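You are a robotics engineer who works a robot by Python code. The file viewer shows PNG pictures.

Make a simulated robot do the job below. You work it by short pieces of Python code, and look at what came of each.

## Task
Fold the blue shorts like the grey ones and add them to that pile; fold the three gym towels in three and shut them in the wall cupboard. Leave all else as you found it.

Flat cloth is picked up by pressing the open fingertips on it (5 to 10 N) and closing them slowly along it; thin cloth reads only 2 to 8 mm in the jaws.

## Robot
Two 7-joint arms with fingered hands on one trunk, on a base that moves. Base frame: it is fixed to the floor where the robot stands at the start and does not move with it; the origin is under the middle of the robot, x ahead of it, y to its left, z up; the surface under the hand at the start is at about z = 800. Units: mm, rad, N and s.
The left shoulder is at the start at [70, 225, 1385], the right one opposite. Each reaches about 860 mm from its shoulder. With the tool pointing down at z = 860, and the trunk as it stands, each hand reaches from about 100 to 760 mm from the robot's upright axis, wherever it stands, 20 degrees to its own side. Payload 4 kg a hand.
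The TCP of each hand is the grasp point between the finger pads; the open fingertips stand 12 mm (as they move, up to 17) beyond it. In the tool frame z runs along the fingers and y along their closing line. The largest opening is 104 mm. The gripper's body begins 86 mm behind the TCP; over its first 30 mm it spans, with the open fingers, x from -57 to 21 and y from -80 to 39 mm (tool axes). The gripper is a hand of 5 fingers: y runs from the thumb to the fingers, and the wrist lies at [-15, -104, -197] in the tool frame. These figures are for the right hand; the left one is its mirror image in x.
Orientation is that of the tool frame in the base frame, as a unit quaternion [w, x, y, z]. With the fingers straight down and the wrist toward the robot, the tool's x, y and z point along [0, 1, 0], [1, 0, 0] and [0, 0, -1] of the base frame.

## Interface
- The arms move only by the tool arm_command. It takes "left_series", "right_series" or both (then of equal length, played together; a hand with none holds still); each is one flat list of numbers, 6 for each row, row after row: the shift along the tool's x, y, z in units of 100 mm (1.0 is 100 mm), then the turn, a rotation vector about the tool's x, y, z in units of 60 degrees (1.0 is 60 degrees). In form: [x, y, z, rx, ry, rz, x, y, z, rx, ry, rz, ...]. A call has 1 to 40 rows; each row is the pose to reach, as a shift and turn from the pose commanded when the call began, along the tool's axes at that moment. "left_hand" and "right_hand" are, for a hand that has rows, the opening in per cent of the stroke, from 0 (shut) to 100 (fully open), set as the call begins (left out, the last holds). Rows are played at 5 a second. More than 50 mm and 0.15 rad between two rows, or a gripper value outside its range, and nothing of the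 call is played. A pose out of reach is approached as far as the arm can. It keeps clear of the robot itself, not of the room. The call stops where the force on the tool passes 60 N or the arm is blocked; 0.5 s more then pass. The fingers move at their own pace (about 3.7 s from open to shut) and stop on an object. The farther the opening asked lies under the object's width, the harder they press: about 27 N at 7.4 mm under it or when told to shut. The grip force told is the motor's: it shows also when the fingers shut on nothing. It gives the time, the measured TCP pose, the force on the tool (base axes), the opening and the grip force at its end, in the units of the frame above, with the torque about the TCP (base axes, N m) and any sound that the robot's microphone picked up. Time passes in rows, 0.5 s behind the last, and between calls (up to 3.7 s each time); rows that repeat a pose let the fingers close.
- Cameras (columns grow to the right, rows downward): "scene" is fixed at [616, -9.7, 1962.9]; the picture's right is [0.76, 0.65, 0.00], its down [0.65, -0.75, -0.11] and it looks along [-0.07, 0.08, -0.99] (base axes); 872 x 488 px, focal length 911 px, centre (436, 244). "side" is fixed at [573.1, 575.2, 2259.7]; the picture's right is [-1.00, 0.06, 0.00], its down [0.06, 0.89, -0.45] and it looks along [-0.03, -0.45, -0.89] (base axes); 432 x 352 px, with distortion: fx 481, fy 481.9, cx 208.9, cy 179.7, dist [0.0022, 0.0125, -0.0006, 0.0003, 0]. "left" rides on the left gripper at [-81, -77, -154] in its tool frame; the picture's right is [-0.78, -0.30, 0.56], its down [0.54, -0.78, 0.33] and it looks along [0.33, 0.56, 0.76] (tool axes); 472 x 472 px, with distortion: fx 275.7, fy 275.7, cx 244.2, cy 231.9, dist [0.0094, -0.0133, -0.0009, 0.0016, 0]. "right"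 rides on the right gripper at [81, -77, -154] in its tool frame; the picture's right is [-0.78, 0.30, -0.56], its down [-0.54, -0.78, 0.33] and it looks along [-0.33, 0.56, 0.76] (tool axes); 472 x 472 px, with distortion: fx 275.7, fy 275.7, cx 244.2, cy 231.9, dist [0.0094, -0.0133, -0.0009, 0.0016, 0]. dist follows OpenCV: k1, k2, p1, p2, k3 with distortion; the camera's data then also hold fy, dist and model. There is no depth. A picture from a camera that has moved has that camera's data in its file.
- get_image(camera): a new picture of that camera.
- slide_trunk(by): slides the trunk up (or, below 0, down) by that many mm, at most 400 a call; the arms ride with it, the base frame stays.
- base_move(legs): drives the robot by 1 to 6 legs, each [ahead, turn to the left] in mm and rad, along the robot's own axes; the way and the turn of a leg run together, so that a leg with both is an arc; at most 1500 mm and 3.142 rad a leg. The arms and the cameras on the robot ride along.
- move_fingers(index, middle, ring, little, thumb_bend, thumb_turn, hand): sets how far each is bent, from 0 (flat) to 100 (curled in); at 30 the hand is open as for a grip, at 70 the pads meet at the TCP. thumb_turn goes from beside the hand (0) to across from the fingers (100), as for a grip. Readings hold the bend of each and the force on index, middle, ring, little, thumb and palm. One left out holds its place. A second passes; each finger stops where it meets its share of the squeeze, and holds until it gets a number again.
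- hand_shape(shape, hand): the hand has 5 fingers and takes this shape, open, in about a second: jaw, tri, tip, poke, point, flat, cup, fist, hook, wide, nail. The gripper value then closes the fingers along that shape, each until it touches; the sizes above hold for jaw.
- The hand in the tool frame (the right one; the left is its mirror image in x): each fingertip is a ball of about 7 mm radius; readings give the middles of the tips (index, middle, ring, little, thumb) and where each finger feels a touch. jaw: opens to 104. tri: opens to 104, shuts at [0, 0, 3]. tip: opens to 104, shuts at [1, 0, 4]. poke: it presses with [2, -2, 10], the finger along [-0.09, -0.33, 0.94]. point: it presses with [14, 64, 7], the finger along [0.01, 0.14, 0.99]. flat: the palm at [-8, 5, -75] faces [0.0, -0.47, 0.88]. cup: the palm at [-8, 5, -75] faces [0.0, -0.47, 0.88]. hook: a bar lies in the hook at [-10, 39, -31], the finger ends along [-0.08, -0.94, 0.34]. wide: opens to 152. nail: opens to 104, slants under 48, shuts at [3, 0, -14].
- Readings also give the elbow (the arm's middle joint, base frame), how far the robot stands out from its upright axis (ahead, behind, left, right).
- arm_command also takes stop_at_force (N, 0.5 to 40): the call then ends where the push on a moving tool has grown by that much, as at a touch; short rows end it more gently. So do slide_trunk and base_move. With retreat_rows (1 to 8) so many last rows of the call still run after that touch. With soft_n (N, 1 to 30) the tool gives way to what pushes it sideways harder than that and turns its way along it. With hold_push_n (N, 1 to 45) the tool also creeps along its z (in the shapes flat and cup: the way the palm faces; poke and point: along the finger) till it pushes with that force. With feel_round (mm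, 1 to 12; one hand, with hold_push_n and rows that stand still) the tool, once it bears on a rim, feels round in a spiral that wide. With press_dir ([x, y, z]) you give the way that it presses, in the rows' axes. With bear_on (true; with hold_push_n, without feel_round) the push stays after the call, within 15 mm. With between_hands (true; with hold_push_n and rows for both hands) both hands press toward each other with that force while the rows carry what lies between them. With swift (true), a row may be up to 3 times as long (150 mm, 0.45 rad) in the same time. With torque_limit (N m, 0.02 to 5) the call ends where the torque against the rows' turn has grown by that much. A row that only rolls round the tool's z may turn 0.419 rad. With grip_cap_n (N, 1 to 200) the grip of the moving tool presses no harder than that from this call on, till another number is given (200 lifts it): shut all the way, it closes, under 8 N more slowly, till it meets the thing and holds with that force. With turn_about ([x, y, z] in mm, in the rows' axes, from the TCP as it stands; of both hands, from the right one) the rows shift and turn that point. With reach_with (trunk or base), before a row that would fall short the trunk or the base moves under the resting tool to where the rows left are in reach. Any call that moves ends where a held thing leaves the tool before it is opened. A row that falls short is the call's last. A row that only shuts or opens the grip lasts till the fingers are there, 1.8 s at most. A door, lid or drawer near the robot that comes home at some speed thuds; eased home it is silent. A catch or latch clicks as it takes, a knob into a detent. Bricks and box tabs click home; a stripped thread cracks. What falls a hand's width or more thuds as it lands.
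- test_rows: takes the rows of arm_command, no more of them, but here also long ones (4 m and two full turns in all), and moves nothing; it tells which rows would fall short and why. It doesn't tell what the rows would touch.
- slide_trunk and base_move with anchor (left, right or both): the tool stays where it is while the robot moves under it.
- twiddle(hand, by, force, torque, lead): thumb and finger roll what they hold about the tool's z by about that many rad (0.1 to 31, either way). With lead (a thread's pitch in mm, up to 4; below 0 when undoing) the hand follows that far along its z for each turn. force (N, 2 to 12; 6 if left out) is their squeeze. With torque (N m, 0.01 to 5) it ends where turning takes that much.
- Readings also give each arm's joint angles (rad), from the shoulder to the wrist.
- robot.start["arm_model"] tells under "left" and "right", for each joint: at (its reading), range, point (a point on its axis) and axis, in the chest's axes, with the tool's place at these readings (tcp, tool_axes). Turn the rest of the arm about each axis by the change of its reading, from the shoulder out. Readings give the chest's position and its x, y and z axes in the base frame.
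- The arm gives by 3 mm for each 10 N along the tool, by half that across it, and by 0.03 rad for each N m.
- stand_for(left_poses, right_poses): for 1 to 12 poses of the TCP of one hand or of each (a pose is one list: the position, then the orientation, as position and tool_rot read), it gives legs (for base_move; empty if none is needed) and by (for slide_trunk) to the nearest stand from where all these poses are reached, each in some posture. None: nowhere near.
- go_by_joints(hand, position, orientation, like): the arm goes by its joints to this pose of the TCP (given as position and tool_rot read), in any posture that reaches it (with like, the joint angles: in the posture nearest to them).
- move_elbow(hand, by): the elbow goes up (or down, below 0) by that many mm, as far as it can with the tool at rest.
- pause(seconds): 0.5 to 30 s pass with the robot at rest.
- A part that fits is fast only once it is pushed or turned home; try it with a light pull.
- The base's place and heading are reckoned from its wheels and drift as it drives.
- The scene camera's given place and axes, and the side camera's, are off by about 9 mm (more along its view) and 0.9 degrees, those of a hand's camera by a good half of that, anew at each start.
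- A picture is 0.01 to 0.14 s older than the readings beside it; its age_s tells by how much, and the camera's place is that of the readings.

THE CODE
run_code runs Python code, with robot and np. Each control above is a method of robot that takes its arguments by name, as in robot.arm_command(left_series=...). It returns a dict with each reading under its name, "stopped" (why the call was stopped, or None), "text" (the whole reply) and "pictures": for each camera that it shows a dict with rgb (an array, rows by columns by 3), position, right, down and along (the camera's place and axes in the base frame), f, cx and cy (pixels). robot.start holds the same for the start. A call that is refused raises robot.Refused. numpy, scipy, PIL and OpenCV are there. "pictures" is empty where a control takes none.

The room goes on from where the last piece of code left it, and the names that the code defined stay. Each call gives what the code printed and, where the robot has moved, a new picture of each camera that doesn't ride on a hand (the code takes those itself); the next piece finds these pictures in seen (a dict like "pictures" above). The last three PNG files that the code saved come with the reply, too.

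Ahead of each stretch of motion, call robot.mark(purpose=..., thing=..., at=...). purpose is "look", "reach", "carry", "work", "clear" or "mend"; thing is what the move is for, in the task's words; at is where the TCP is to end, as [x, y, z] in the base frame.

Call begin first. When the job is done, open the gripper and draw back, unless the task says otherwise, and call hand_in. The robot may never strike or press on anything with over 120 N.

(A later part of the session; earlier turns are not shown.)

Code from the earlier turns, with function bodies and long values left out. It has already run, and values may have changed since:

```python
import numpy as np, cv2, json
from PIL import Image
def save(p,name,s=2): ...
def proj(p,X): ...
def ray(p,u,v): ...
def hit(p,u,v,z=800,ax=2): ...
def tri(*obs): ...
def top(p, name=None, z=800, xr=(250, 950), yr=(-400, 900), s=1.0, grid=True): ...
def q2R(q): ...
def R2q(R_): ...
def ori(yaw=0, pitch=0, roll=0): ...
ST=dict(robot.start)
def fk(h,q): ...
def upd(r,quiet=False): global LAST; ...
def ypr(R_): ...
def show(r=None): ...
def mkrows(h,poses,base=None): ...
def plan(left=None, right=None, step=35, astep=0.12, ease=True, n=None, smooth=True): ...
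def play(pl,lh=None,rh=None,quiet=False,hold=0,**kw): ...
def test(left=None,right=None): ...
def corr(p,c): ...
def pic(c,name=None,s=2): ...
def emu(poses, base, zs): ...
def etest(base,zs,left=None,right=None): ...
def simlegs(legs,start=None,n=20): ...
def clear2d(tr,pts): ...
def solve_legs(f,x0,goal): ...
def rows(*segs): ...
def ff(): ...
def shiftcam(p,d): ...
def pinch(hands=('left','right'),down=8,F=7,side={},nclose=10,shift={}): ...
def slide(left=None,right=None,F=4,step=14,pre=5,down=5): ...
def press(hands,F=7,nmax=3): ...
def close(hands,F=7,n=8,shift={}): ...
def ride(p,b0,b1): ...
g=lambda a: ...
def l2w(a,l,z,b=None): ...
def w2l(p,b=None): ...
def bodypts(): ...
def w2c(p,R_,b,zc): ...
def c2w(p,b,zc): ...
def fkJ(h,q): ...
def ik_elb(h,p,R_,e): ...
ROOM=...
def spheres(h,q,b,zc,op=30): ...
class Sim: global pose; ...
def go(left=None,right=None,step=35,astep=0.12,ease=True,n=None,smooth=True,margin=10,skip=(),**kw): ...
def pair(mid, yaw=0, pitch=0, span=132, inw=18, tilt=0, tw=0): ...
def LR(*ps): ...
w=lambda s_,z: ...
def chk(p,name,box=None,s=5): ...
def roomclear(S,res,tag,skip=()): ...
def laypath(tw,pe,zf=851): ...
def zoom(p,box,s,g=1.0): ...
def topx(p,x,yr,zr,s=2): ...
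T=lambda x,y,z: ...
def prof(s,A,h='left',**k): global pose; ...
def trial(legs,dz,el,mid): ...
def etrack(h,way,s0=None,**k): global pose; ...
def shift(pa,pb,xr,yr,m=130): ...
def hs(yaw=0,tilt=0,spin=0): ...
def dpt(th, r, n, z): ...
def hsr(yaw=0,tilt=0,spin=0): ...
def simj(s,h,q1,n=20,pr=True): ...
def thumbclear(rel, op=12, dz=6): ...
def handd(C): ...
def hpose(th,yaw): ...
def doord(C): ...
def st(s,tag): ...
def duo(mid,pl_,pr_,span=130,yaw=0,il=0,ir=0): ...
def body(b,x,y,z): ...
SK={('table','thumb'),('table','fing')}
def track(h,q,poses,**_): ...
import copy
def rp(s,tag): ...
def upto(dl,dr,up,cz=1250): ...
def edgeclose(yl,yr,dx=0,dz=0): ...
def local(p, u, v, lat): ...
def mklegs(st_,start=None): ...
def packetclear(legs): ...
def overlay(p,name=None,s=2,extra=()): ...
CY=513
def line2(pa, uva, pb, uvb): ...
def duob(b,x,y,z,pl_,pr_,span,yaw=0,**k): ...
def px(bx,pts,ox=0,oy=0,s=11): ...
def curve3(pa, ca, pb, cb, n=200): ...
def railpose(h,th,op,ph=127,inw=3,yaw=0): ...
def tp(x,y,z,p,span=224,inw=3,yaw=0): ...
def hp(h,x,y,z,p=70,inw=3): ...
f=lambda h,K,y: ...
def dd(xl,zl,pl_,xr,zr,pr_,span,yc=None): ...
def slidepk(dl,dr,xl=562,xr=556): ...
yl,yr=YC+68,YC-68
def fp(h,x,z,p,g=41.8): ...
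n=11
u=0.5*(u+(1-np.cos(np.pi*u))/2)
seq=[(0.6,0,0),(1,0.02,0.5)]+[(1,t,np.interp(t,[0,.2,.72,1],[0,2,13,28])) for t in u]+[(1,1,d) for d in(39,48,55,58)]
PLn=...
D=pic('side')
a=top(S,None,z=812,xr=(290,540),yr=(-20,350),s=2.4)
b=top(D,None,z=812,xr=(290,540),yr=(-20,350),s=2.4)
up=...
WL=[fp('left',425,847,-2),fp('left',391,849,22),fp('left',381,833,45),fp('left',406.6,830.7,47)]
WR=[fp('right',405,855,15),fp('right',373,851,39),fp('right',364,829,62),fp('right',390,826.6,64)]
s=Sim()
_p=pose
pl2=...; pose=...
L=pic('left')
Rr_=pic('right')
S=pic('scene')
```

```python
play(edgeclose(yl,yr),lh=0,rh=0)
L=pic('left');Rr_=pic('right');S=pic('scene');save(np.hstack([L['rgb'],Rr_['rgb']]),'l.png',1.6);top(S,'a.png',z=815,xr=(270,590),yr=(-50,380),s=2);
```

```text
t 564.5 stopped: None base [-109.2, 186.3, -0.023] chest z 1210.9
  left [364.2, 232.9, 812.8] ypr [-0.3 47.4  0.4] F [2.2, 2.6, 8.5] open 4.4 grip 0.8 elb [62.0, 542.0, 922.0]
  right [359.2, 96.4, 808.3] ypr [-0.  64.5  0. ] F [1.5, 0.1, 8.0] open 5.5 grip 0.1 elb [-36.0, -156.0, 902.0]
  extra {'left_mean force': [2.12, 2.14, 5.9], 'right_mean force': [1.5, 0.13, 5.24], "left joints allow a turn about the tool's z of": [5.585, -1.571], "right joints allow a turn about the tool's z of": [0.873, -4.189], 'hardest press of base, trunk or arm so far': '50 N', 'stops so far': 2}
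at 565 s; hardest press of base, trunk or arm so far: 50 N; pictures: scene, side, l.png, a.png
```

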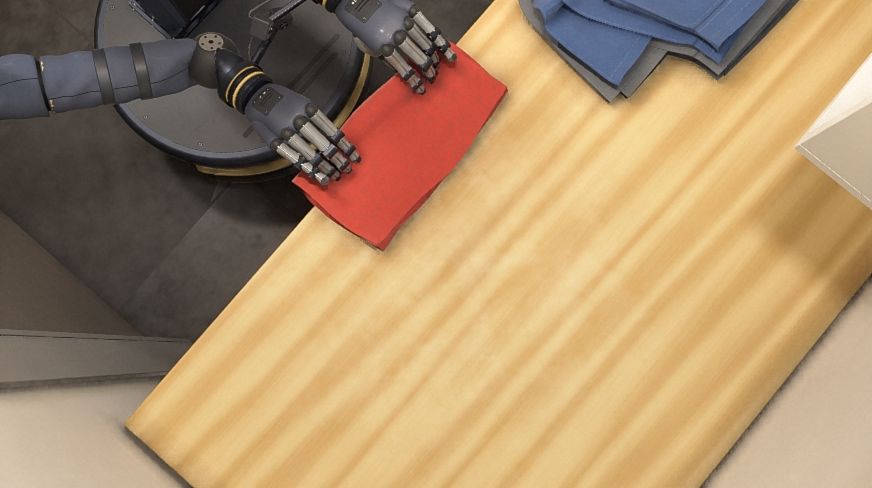

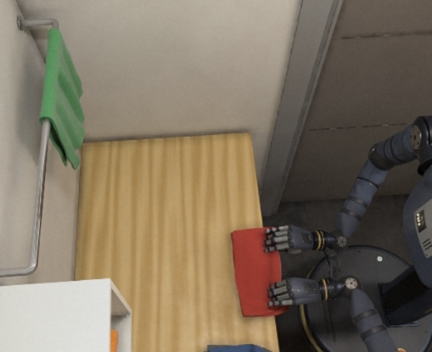

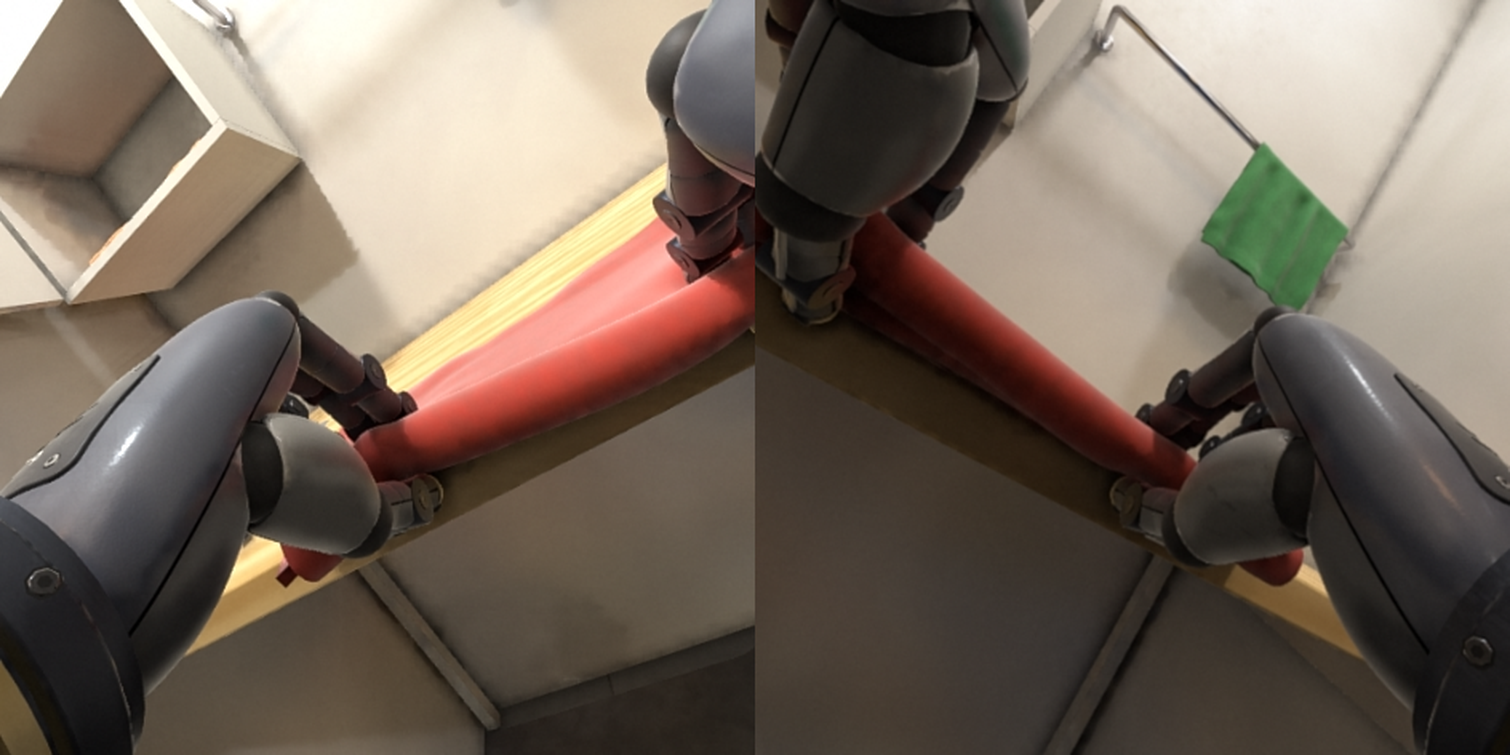

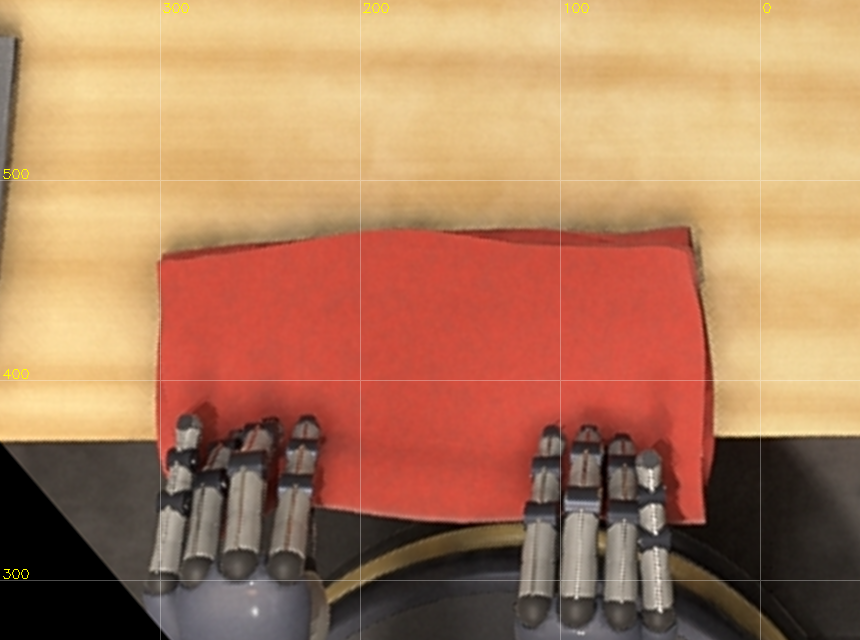

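```python
ROOM['stack']=((770,378,1172),(920,648,1195))
b=ST['robot x, y, heading']
def liftpath(b,yc,zc=1225): return LR(duo(T(368,yc,832),48,65,136),duo(T(402,yc,895),51,68,136),duo(T(425,yc-10,1010),55,72,136,-2),duob(b,532,-55,zc,58,75,136,-9))
def inpath(z,pl_,pr_,x=888): return LR(duo(T(645,450,z-25),pl_-2,pr_-2,136,10),duo(T(685,505,z+1),pl_,pr_,136,1),duo(T(760,CY,z+2),pl_,pr_,136),duo(T(x,CY,z),pl_,pr_,136))
def laypath2(z0,zt,pl_,pr_,x=888,xe=812): return LR(duo(T(x-5,CY,z0-24),pl_-2,pr_-2,136),duo(T(x-32,CY,zt+72),54,71,136),duo(T(xe+14,CY,zt+42),45,62,136),duo(T(xe,CY,zt+27),38,55,136))
for up in(0,):
    s=Sim();s.skip=SK;s.op={'left':5,'right':5};prof(s,liftpath(b,164),step=32);rp(s,'lift')
    if up:s.trunk(up)
    legs=mklegs((144,169,29));print(np.round(legs,3));s.base(legs);rp(s,'drive');s1=copy.deepcopy(s)
    for tk in(0,1):
        s=copy.deepcopy(s1)
        if tk:s.elbow('left',-300);rp(s,'tuck')
        prof(s,inpath(1318,63,80),step=28);rp(s,'in');prof(s,laypath2(1318,1195,63,80),step=16);rp(s,'lay')
        s.op={'left':28,'right':28};prof(s,LR(duo(T(745,CY,1232),39,56,136)),step=14);rp(s,'out')
```

```text
elb y [542, 544, 544, 540, 533, 521, 503, 484] q6 [-1.3, -1.31, -1.31, -1.33, -1.36, -1.4, -1.46, -1.51]
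   lift {} L [ 243.  480. 1044.] R [ 121. -104.  932.] q4 2.28 2.41 q6 -1.52 -1.19 []
[[ 4.06680e+01 -8.00000e-02]
 [ 1.88091e+02  0.00000e+00]
 [ 2.54180e+01  6.09000e-01]]
   drive {} L [ 298.  600. 1044.] R [488.  36. 932.] q4 2.28 2.41 q6 -1.52 -1.19 []
  elb y [607, 637, 662, 678, 669, 650, 624, 595] q6 [-1.49, -1.32, -1.08, -0.78, -0.63, -0.52, -0.39, -0.21]
   in {'Lwall': (18, 'l6', 'upper'), 'cdoor': (-13, 'l8', 'fore'), 'cceil': (10, 'l11', 'palm')} L [ 367.  588. 1224.] R [ 572.  179. 1099.] q4 0.75 1.15 q6 -0.15 -1.06 []
  elb y [588, 597, 615, 629, 637] q6 [-0.16, -0.24, -0.39, -0.53, -0.66]
   lay {'cdoor': (-6, 'l9', 'fore'), 'cceil': (18, 'l0', 'palm'), 'stack': (10, 'r9', 'tip')} L [ 323.  639. 1196.] R [ 529.  199. 1051.] q4 1.16 1.44 q6 -0.7 -1.39 []
  elb y [642, 660, 674] q6 [-0.71, -0.75, -0.79]
   out {'Lwall': (18, 'l5', 'upper'), 'handle': (26, 'l5', 'fore'), 'cdoor': (-21, 'l2', 'fore'), 'cfloor': (25, 'r0', 'tip'), 'stack': (2, 'r0', 'tip')} L [ 272.  678. 1183.] R [ 526.  200. 1048.] q4 1.49 1.6 q6 -0.79 -1.59 []
   tuck {} L [298. 442. 953.] R [488.  36. 932.] q4 2.28 2.41 q6 -1.31 -1.19 []
  elb y [450, 486, 525, 559, 561, 554, 544, 534] q6 [-1.31, -1.29, -1.2, -1.04, -0.91, -0.77, -0.62, -0.46]
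   in {'cceil': (10, 'l11', 'palm')} L [ 396.  532. 1172.] R [ 572.  179. 1099.] q4 0.75 1.15 q6 -0.42 -1.06 []
  elb y [531, 534, 541, 548, 555] q6 [-0.42, -0.49, -0.65, -0.81, -0.97]
   lay {'cceil': (18, 'l0', 'palm'), 'stack': (10, 'r9', 'tip')} L [ 370.  557. 1117.] R [ 529.  199. 1051.] q4 1.16 1.44 q6 -1.01 -1.39 []
  elb y [558, 567, 575] q6 [-1.03, -1.1, -1.17]
   out {'cfloor': (25, 'r0', 'tip'), 'stack': (2, 'r0', 'tip')} L [ 341.  577. 1080.] R [ 526.  200. 1048.] q4 1.49 1.6 q6 -1.18 -1.59 []
at 565 s; hardest press of base, trunk or arm so far: 50 N; pictures: none, as the robot has not moved
```

```python
robot.mark(purpose='carry',thing='folded red gym towel',at=[812,581,1222])
go(**liftpath(b,164),skip=SK,step=32)
L=pic('left');Rr_=pic('right');S=pic('scene');D=pic('side');save(np.hstack([L['rgb'],Rr_['rgb']]),'l.png',2)
legs=mklegs((140,169,29));print(np.round(legs,3),packetclear(legs))
```

```text
t 568.8 stopped: None base [-109.2, 186.3, -0.023] chest z 1210.8
  left [435.9, 186.6, 1222.2] ypr [-10.3  57.8  -0.5] F [0.2, 3.0, 2.2] open 0.6 grip 26.5 elb [244.0, 482.0, 1044.0]
  right [411.7, 51.7, 1221.9] ypr [-10.2  74.7  -0.2] F [0.4, 1.5, 0.7] open 0.0 grip 26.6 elb [125.0, -112.0, 935.0]
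  extra {"left joints allow a turn about the tool's z of": [5.236, -1.047], "right joints allow a turn about the tool's z of": [0.698, -4.189], 'hardest press of base, trunk or arm so far': '50 N', 'stops so far': 2}
[[ 4.00270e+01 -8.10000e-02]
 [ 1.85126e+02  0.00000e+00]
 [ 2.50170e+01  6.10000e-01]] {'cfloor': 29, 'cright': 29, 'stack': 72}
at 569 s; hardest press of base, trunk or arm so far: 50 N; pictures: scene, side, l.png
```

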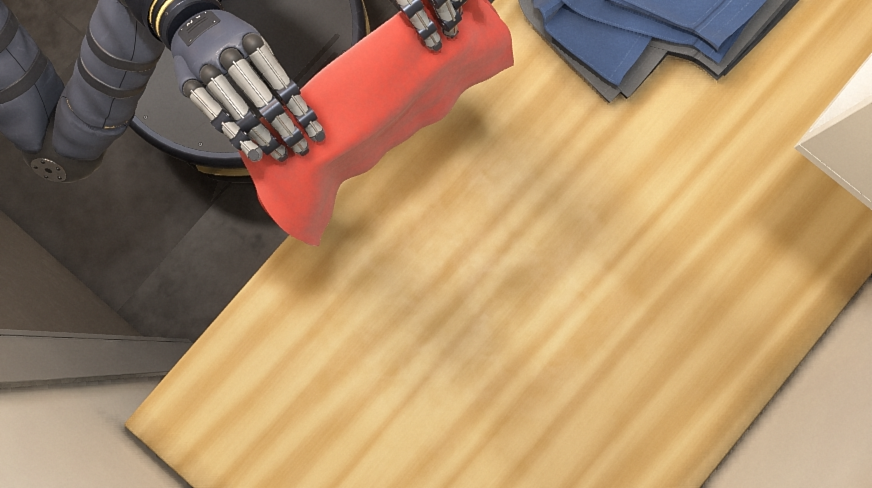

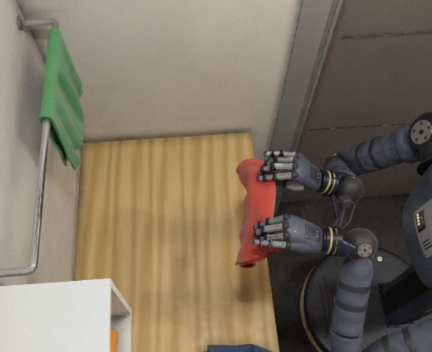

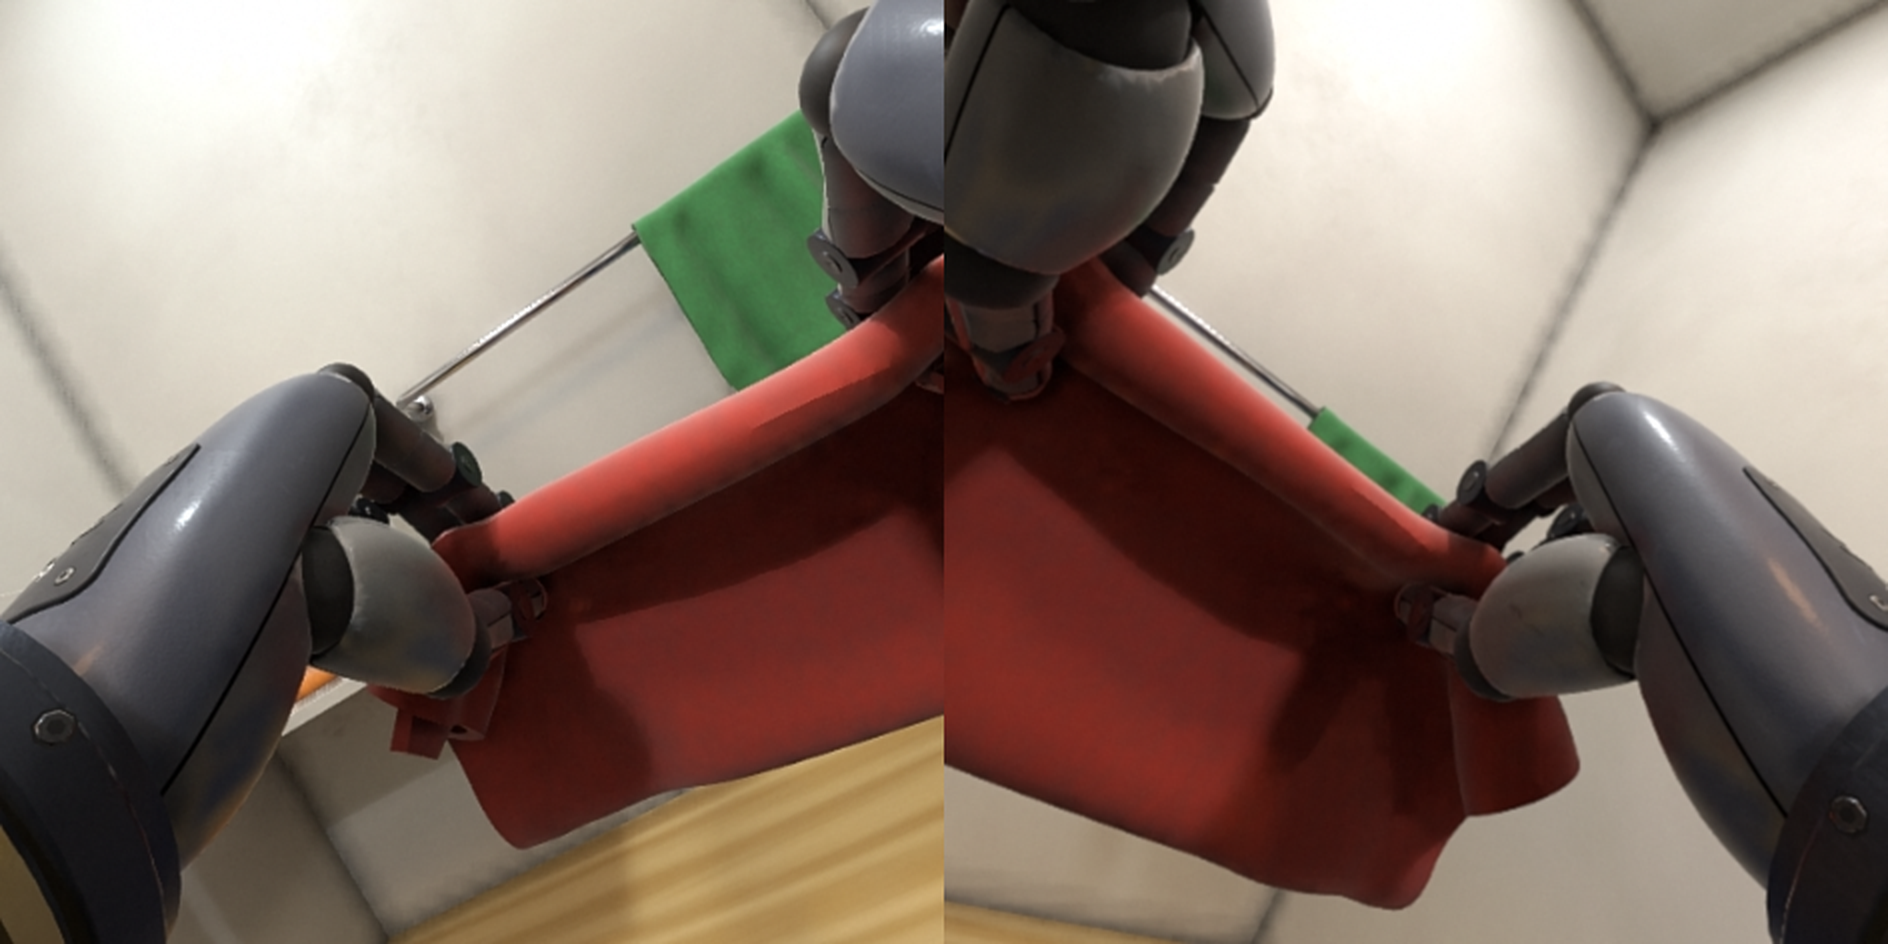

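```python
print('bottom corners',local(L,520/2,848/2,132),local(Rr_,(1405-944)/2,908/2,-132))
r=upd(robot.base_move(legs=[[float(a_),float(b_)] for a_,b_ in legs]))
if not r['stopped']: upd(robot.move_elbow(hand='left',by=-88))
L=pic('left');Rr_=pic('right');S=pic('scene');D=pic('side');Image.fromarray(np.hstack([overlay(L),overlay(Rr_)])).save('l.png');chk(S,'c.png')
```

```text
bottom corners [ 12. 132. -99.] [  30. -132. -109.]
t 573.5 stopped: None base [144.4, 169.8, 0.519] chest z 1210.8
  left [612.2, 448.4, 1221.2] ypr [20.4 57.7 -0.3] F [0.8, -1.4, 2.8] open 0.4 grip 26.9 elb [295.0, 603.0, 1044.0]
  right [660.4, 319.8, 1221.5] ypr [20.6 74.8  0.1] F [-1.5, 3.6, 0.9] open 0.0 grip 26.9 elb [497.0, 32.0, 935.0]
  extra {'hardest press of base, trunk or arm so far': '50 N', 'stops so far': 2}
t 574.8 stopped: None base [144.4, 169.8, 0.517] chest z 1211.3
  left [612.9, 446.9, 1221.4] ypr [20.4 57.6 -0.1] F [2.1, 0.0, 3.3] open 0.4 grip 26.9 elb [295.0, 471.0, 959.0]
  right [660.8, 318.3, 1221.7] ypr [20.5 74.9  0.1] F [-1.5, 2.6, 1.0] open 0.0 grip 26.5 elb [496.0, 32.0, 935.0]
  extra {'hardest press of base, trunk or arm so far': '50 N', 'stops so far': 2}
box (683, 34, 798, 163) mm/px 0.19
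at 575 s; hardest press of base, trunk or arm so far: 50 N; pictures: scene, side, l.png, c.png
```

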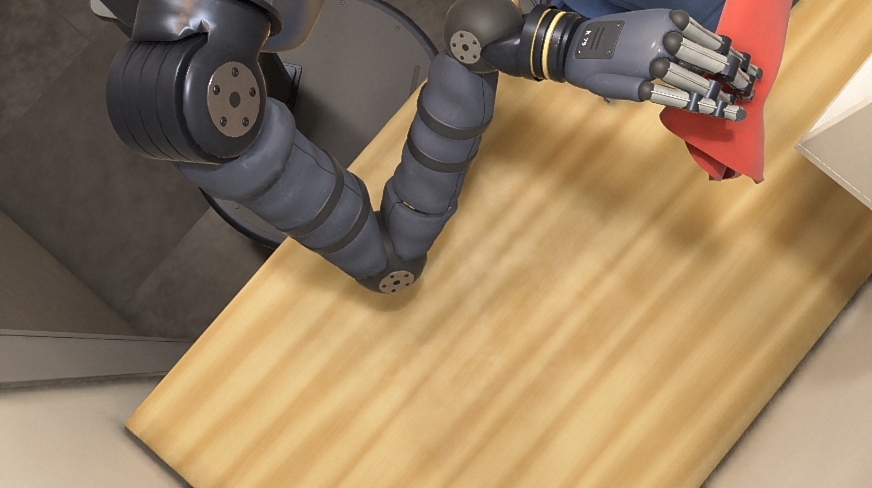

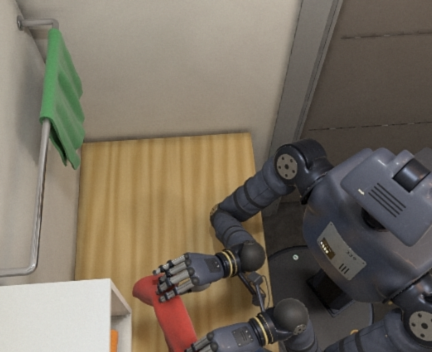

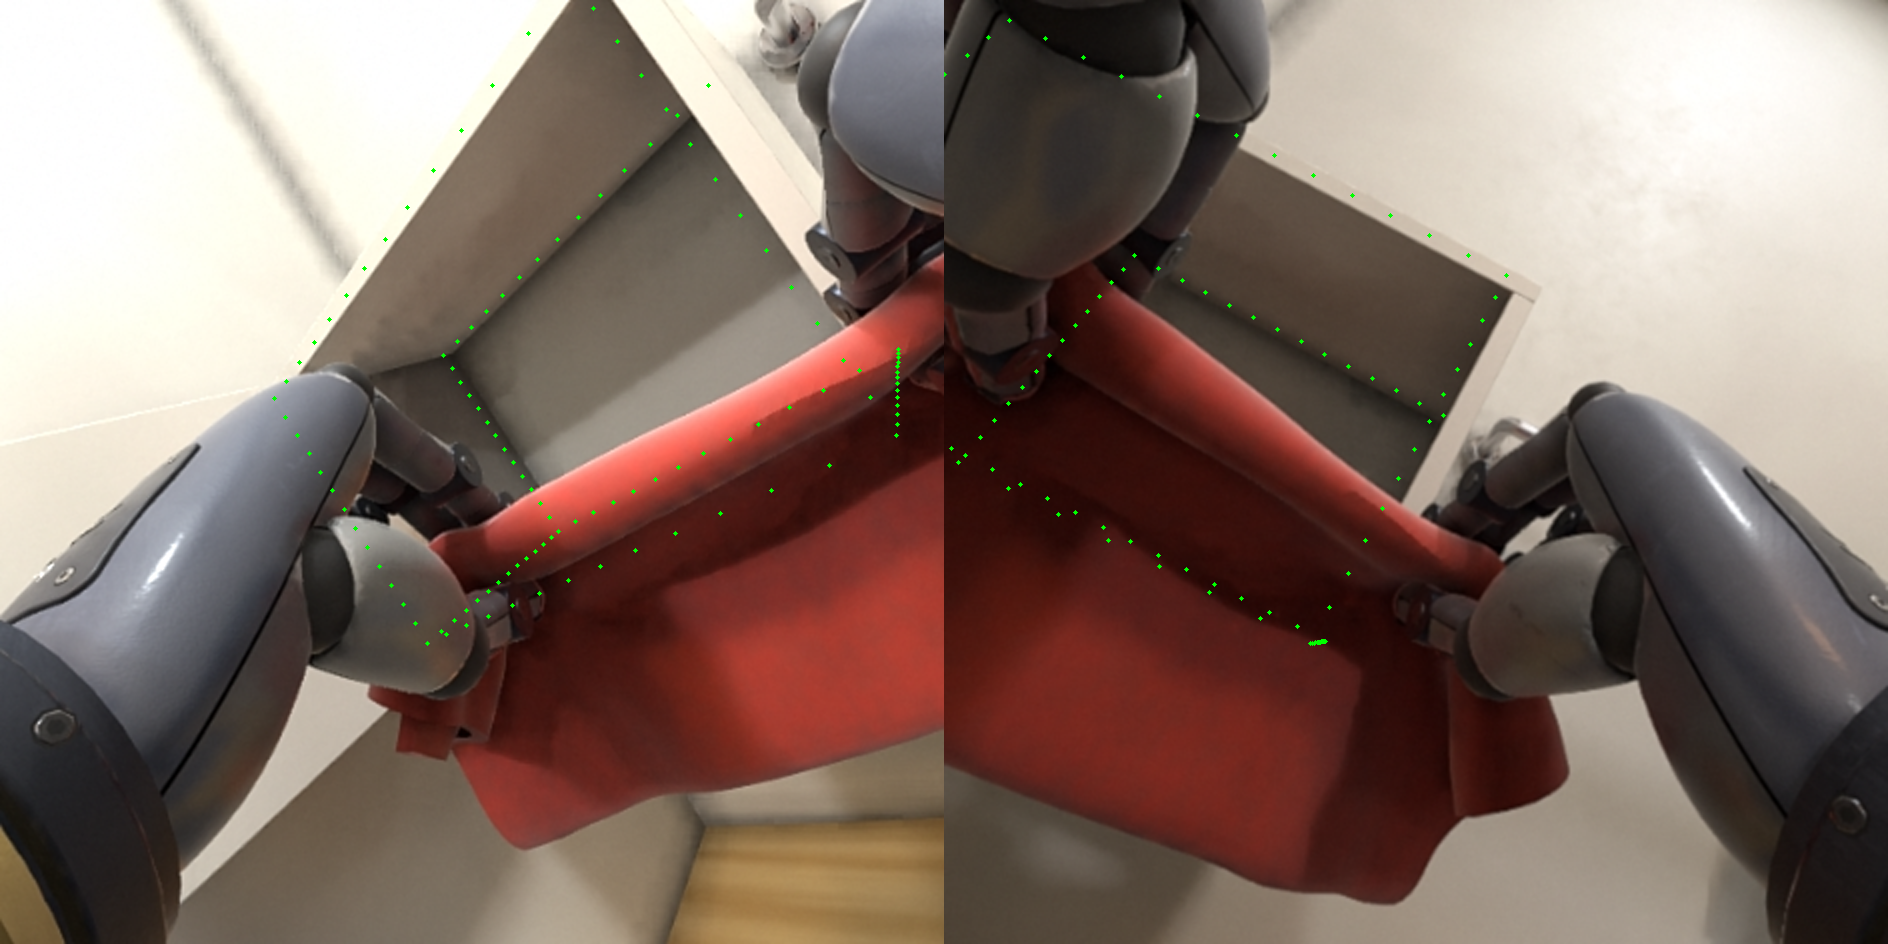

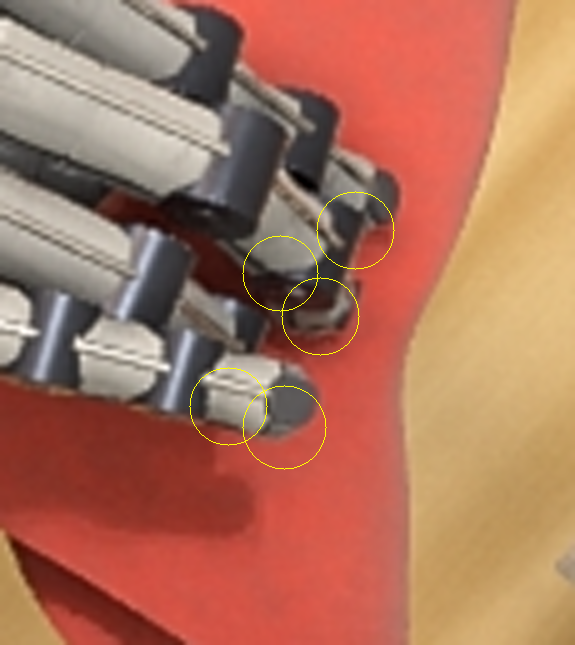

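```python
print('R inner corner',hit(Rr_,569/2-.25,292/2-.25,736,0),'outer',hit(Rr_,597/2-.25,288/2-.25,736,0),'L right wall edge',hit(L,614/2,2/2,736,0),hit(L,846/2,325/2,736,0),'L back left top',hit(L,452/2,354/2,950,0))
OFF=np.array([1.5,-8,0.])
Z0=1319
A=inpath(Z0,66,83)
s=Sim();s.skip=SK;s.op={'left':5,'right':5};prof(s,A,step=28);print(s.res['cceil'],s.res['cfloor'],s.res['stack']);rp(s,'in')
prof(s,laypath2(Z0,1195,66,83),step=16);rp(s,'lay')
```

```text
R inner corner [ 736.   341.5 1398.9] outer [ 736.   327.9 1410.5] L right wall edge [ 736.   342.6 1383.6] [ 736.   342.4 1223.8] L back left top [ 950.   670.  1399.3]
  elb y [484, 519, 556, 592, 592, 583, 571, 560] q6 [-1.33, -1.25, -1.1, -0.91, -0.77, -0.64, -0.49, -0.32]
(13, 'l12', 'palm') (42, 'r15', 'fore') (46, 'r15', 'wrist')
   in {'cceil': (13, 'l12', 'palm')} L [ 387.  549. 1175.] R [ 574.  174. 1086.] q4 0.75 1.19 q6 -0.27 -1.02 []
  elb y [557, 560, 569, 579, 586] q6 [-0.28, -0.37, -0.58, -0.74, -0.9]
   lay {'cceil': (20, 'l0', 'palm'), 'stack': (10, 'r9', 'tip')} L [ 359.  580. 1130.] R [ 526.  200. 1042.] q4 1.15 1.49 q6 -0.94 -1.37 []
at 575 s; hardest press of base, trunk or arm so far: 50 N; pictures: none, as the robot has not moved
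```

```python
OFF=np.array([1.,-6.5,0.])
go(**inpath(Z0,66,83,890),skip=SK,step=28,margin=8);print(ST['left_joint angles'])
L=pic('left');Rr_=pic('right');save(np.hstack([L['rgb'],Rr_['rgb']]),'l.png',2)
s=Sim();s.skip=SK;prof(s,laypath2(Z0,1195,66,83,890,813),step=16);rp(s,'lay');s.op={'left':28,'right':28};prof(s,LR(duo(T(745,CY,1232),39,56,136)),step=14);rp(s,'out')
```

```text
t 579.9 stopped: None base [144.4, 169.8, 0.517] chest z 1211.3
  left [890.3, 575.5, 1319.5] ypr [-0.1 66.   0.1] F [-1.3, 1.3, 4.8] open 0.4 grip 27.2 elb [375.0, 576.0, 1202.0]
  right [891.1, 440.1, 1318.4] ypr [ 0.4 83.   0.2] F [-1.4, 1.3, -0.4] open 0.0 grip 27.1 elb [596.0, 155.0, 1109.0]
  extra {"left joints allow a turn about the tool's z of": [0.0, 0.0], "right joints allow a turn about the tool's z of": [0.873, -3.142], 'hardest press of base, trunk or arm so far': '50 N', 'stops so far': 2}
[1.504, 0.084, -0.908, 0.74, 0.979, -0.143, 0.028]
  elb y [581, 585, 601, 614, 622] q6 [-0.15, -0.25, -0.47, -0.62, -0.77]
   lay {'cdoor': (5, 'l9', 'upper'), 'cceil': (20, 'l0', 'palm'), 'stack': (13, 'r9', 'tip')} L [ 338.  618. 1165.] R [ 558.  178. 1062.] q4 1.15 1.48 q6 -0.81 -1.48 []
  elb y [628, 644, 658] q6 [-0.82, -0.87, -0.91]
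   out {'cdoor': (-16, 'l4', 'fore'), 'cfloor': (25, 'r0', 'tip'), 'stack': (2, 'r0', 'tip')} L [ 293.  655. 1144.] R [ 542.  190. 1052.] q4 1.49 1.64 q6 -0.92 -1.64 []
at 580 s; hardest press of base, trunk or arm so far: 50 N; pictures: scene, side, l.png
```

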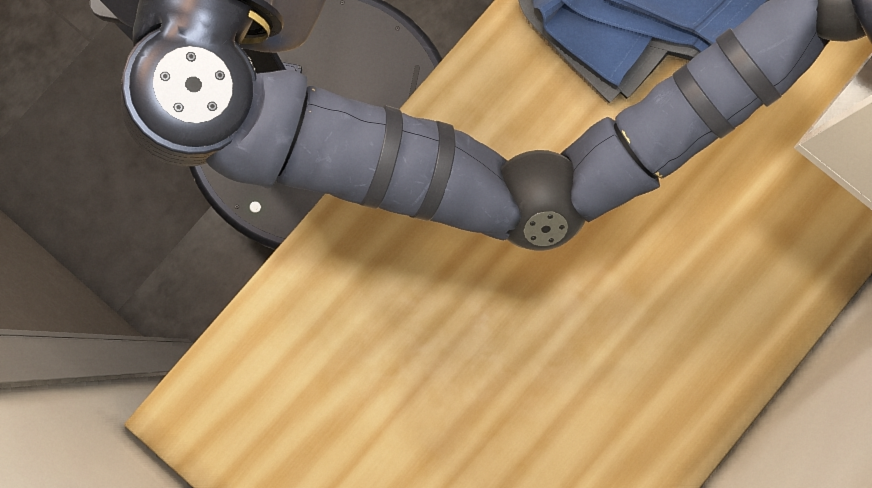

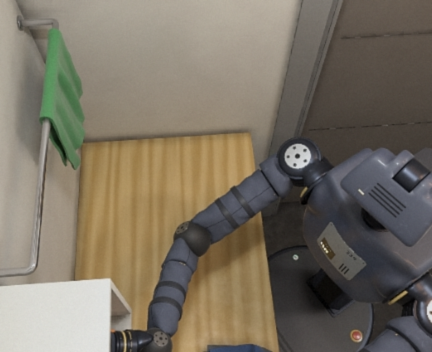

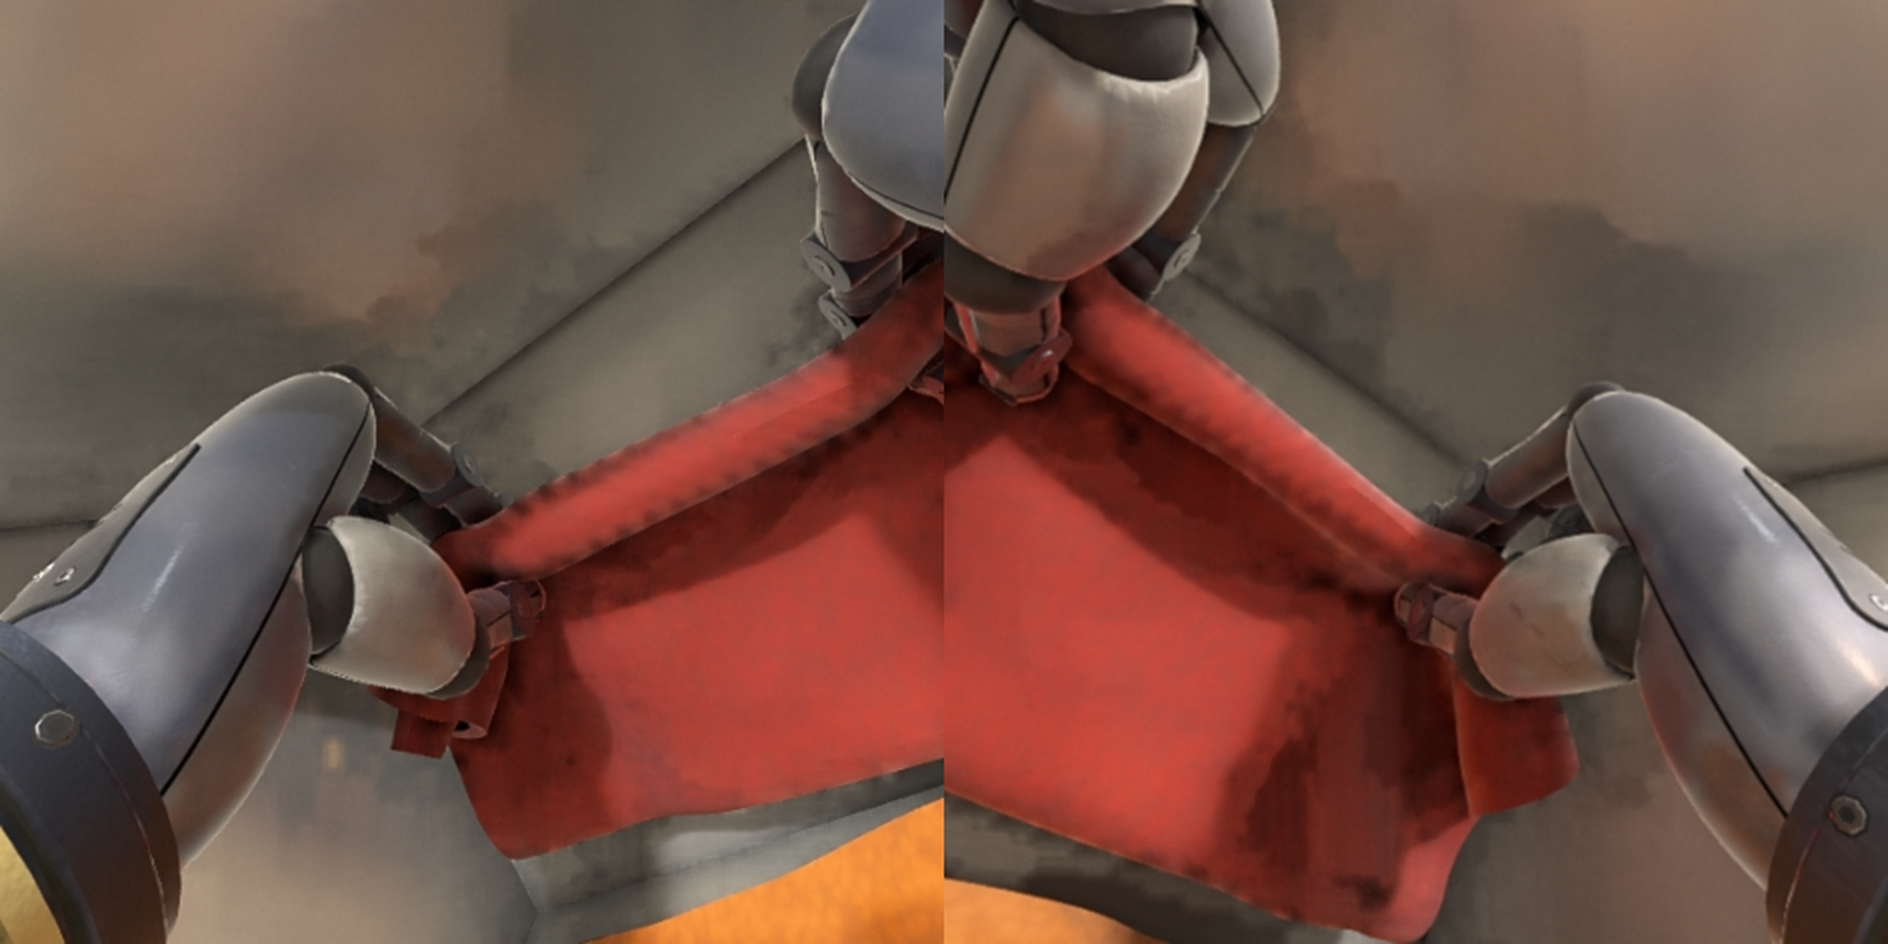

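```python
import inspect
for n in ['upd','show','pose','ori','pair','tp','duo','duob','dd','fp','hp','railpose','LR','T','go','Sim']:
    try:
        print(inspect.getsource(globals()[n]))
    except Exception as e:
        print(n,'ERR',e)
print(ROOM)
a=pic('left');b=pic('right')
Image.fromarray(np.hstack([overlay(a),overlay(b)])).save('a.png')
```

```text
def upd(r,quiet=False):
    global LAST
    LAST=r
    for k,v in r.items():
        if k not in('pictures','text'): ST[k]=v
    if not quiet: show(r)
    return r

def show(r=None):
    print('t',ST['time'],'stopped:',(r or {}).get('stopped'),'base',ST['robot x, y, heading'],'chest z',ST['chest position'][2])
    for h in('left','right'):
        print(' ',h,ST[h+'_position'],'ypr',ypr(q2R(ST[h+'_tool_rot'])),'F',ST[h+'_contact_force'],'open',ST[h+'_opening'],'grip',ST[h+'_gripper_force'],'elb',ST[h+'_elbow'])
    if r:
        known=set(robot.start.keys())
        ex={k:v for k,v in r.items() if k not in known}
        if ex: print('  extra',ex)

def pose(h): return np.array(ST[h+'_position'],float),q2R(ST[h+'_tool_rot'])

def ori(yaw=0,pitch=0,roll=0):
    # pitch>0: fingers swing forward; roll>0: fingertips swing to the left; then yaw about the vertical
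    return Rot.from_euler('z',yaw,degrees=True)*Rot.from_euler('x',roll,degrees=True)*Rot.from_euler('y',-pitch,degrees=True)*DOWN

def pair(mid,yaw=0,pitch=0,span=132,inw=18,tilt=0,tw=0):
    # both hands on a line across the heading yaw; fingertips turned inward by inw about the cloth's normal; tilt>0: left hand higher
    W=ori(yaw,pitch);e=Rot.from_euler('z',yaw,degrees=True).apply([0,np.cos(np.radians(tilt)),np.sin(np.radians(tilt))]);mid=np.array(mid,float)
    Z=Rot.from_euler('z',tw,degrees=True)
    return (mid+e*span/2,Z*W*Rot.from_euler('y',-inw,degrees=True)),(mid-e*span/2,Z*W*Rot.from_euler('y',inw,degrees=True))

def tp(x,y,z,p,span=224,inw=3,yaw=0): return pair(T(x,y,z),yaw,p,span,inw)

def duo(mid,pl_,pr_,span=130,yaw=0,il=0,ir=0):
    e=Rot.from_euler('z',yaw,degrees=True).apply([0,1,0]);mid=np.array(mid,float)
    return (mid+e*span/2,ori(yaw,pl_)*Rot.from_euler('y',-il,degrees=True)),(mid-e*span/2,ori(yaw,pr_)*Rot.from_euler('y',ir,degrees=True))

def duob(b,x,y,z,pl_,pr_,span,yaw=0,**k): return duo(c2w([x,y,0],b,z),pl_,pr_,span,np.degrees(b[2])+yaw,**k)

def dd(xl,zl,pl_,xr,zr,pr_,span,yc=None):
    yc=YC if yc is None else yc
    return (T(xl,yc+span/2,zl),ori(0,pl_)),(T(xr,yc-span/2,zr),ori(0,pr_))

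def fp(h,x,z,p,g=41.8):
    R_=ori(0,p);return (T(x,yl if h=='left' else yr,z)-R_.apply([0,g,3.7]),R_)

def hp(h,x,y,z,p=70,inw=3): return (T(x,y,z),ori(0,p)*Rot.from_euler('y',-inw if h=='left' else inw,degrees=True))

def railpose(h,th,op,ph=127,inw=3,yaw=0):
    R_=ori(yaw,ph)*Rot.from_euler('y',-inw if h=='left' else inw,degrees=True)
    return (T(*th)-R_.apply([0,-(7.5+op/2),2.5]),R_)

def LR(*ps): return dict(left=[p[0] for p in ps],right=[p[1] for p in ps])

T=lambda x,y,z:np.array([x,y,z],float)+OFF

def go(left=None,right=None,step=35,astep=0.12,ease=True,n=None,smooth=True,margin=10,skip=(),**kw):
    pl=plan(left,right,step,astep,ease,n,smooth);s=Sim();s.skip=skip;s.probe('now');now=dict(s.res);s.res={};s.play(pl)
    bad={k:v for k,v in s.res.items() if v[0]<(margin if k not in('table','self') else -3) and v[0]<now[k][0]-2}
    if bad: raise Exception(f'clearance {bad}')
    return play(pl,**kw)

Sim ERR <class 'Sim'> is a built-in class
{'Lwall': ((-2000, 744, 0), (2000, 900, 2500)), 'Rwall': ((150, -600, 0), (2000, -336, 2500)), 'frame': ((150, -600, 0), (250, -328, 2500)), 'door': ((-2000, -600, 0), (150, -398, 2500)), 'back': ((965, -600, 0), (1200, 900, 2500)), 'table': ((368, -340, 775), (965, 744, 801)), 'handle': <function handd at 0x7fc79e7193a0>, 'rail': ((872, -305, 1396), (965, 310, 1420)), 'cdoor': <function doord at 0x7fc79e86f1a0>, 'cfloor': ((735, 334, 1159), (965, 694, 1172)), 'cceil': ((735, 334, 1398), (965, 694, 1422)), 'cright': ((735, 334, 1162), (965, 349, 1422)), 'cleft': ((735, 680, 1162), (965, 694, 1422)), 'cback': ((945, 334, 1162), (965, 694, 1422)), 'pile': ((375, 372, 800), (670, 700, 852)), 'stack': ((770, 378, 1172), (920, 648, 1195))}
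at 581 s; hardest press of base, trunk or arm so far: 50 N; pictures: a.png
```

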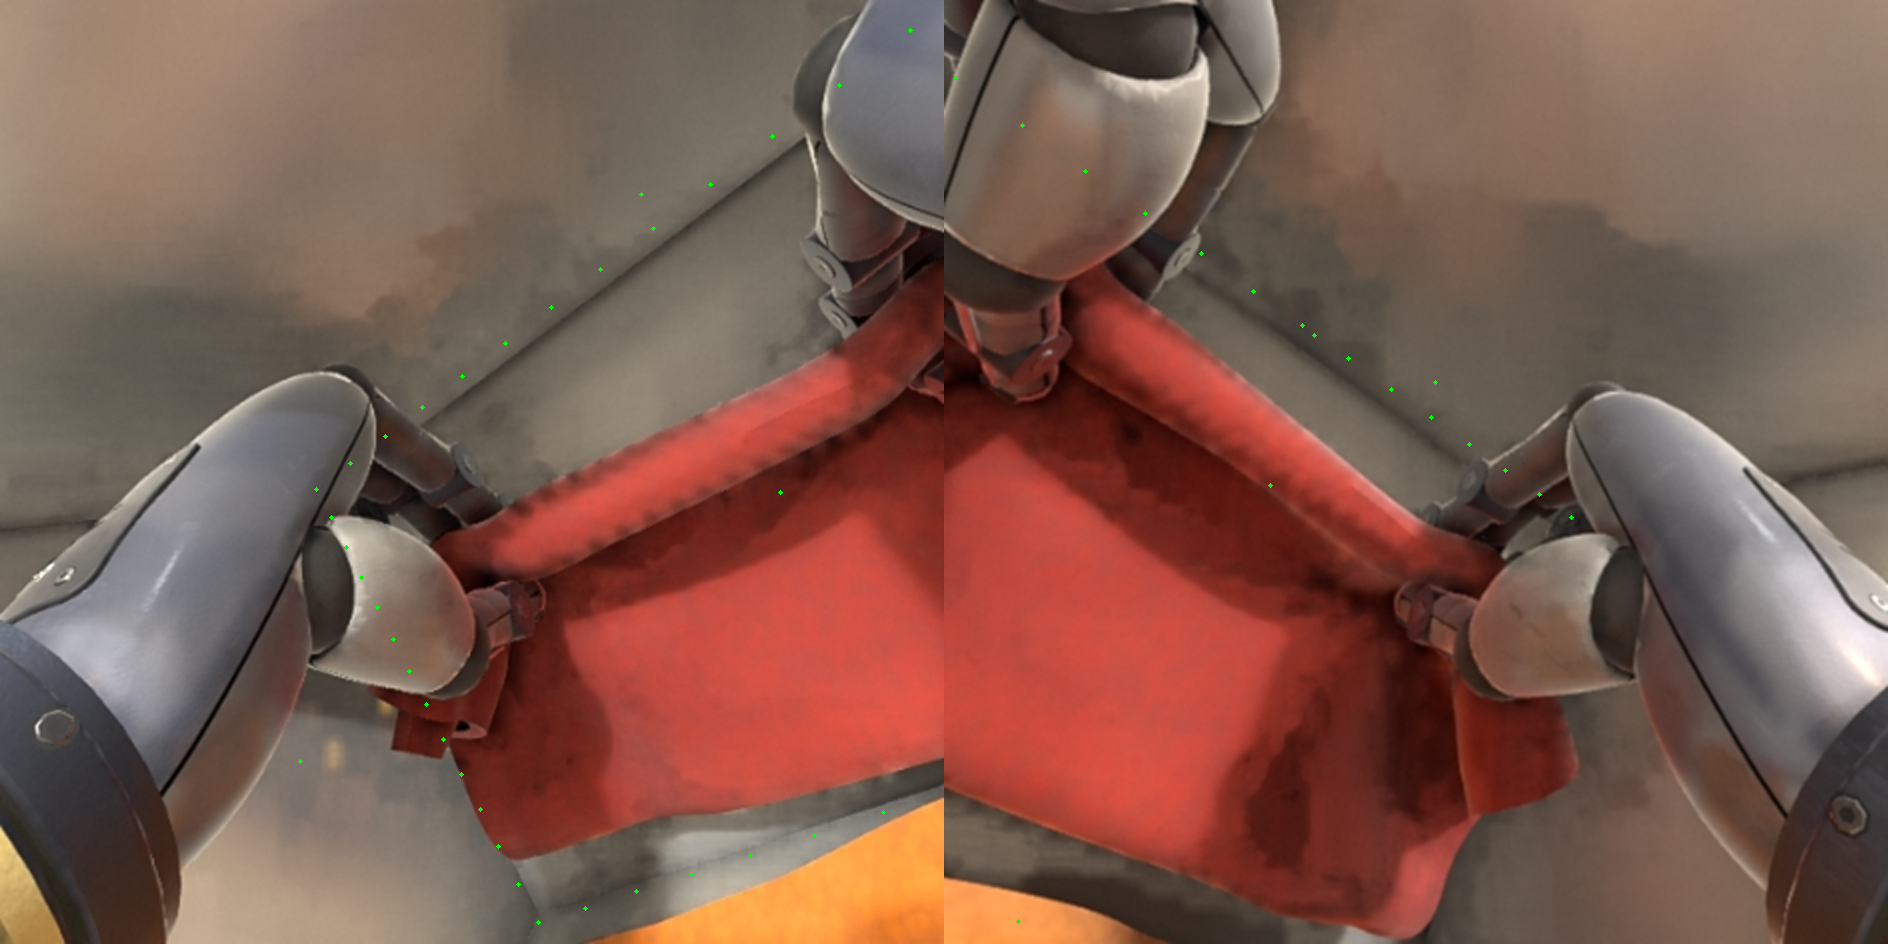

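```python
for u,v in[(590,940),(760,885),(940,800)]: print('orange far L',np.round(hit(a,u/2,v/2,1190)-OFF))
for u,v in[(6,878),(156,912)]: print('orange far R',np.round(hit(b,u/2,v/2,1190)-OFF))
print(line2(a,[(260,429),(360,405),(470,381)],b,[(3,395),(128,442)]))
print(curve3(a,[(360,405),(420,392),(468,381)],b,[(1,394),(60,416),(128,442),(223,467)]))
show()
print([m for m in dir(Sim) if not m.startswith('_')])
```

```text
orange far L [ 911.  634. 1190.]
orange far L [ 913.  569. 1190.]
orange far L [ 926.  508. 1190.]
orange far R [ 930.  525. 1190.]
orange far R [ 936.  484. 1190.]
(array([ 922.9, 1209.6]), array([ 7.7,  0.7, -6.4,  0.4, -2.5]))
[(array([ 856.6,  535.7, 1234.9]), [10.8, 10.8]), (array([ 908.5,  522.6, 1213.4]), [0.1, 0.1]), (array([ 901.5,  496.7, 1214.2]), [0.1, 0.1])]
t 579.9 stopped: None base [144.4, 169.8, 0.517] chest z 1211.3
  left [890.3, 575.5, 1319.5] ypr [-0.1 66.   0.1] F [-1.3, 1.3, 4.8] open 0.4 grip 27.2 elb [375.0, 576.0, 1202.0]
  right [891.1, 440.1, 1318.4] ypr [ 0.4 83.   0.2] F [-1.4, 1.3, -0.4] open 0.0 grip 27.1 elb [596.0, 155.0, 1109.0]
['base', 'elbow', 'go', 'play', 'probe', 'rep', 'rideto', 'step', 'trunk']
at 581 s; hardest press of base, trunk or arm so far: 50 N; pictures: none, as the robot has not moved
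```

```python
s=Sim();s.skip=SK;s.elbow('left',-35);rp(s,'elb');s.go(**laypath2(Z0,1195,66,83,890,813),step=16);rp(s,'lay')
robot.mark(purpose='carry',thing='red gym towel',at=[813,513,1222])
upd(robot.move_elbow(hand='left',by=-35))
r=go(**laypath2(Z0,1195,66,83,890,813),skip=SK,step=16,margin=2)
a=pic('left');b=pic('right')
Image.fromarray(np.hstack([overlay(a),overlay(b)])).save('a.png')
```

```text
elb {'cceil': (14, 'lE', 'palm')} L [ 399.  520. 1166.] R [ 596.  153. 1109.] q4 0.73 1.19 q6 -0.37 -1.13 []
   lay {'cceil': (20, 'l0', 'palm'), 'stack': (13, 'r9', 'tip')} L [ 378.  537. 1113.] R [ 558.  178. 1062.] q4 1.15 1.48 q6 -1.04 -1.48 []
t 582.0 stopped: None base [144.4, 169.8, 0.517] chest z 1211.8
  left [890.7, 574.9, 1318.9] ypr [-0.2 66.  -0. ] F [-1.9, 3.7, 2.5] open 0.4 grip 26.8 elb [393.0, 536.0, 1170.0]
  right [891.1, 440.0, 1318.5] ypr [ 0.2 82.9  0.2] F [-1.4, 0.8, -0.3] open 0.0 grip 26.8 elb [595.0, 155.0, 1110.0]
  extra {'hardest press of base, trunk or arm so far': '50 N', 'stops so far': 2}
t 584.7 stopped: None base [144.4, 169.8, 0.517] chest z 1211.2
  left [814.0, 574.5, 1222.3] ypr [ 0.4 38.3  0. ] F [-0.3, 1.8, 2.7] open 0.8 grip 27.3 elb [355.0, 589.0, 1134.0]
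  right [813.8, 437.6, 1221.7] ypr [-0.2 55.  -0.2] F [-1.3, -0.3, -0.1] open 0.0 grip 27.1 elb [561.0, 177.0, 1063.0]
  extra {"left joints allow a turn about the tool's z of": [0.873, -1.047], "right joints allow a turn about the tool's z of": [0.873, -3.316], 'hardest press of base, trunk or arm so far': '50 N', 'stops so far': 2}
at 585 s; hardest press of base, trunk or arm so far: 50 N; pictures: scene, side, a.png
```

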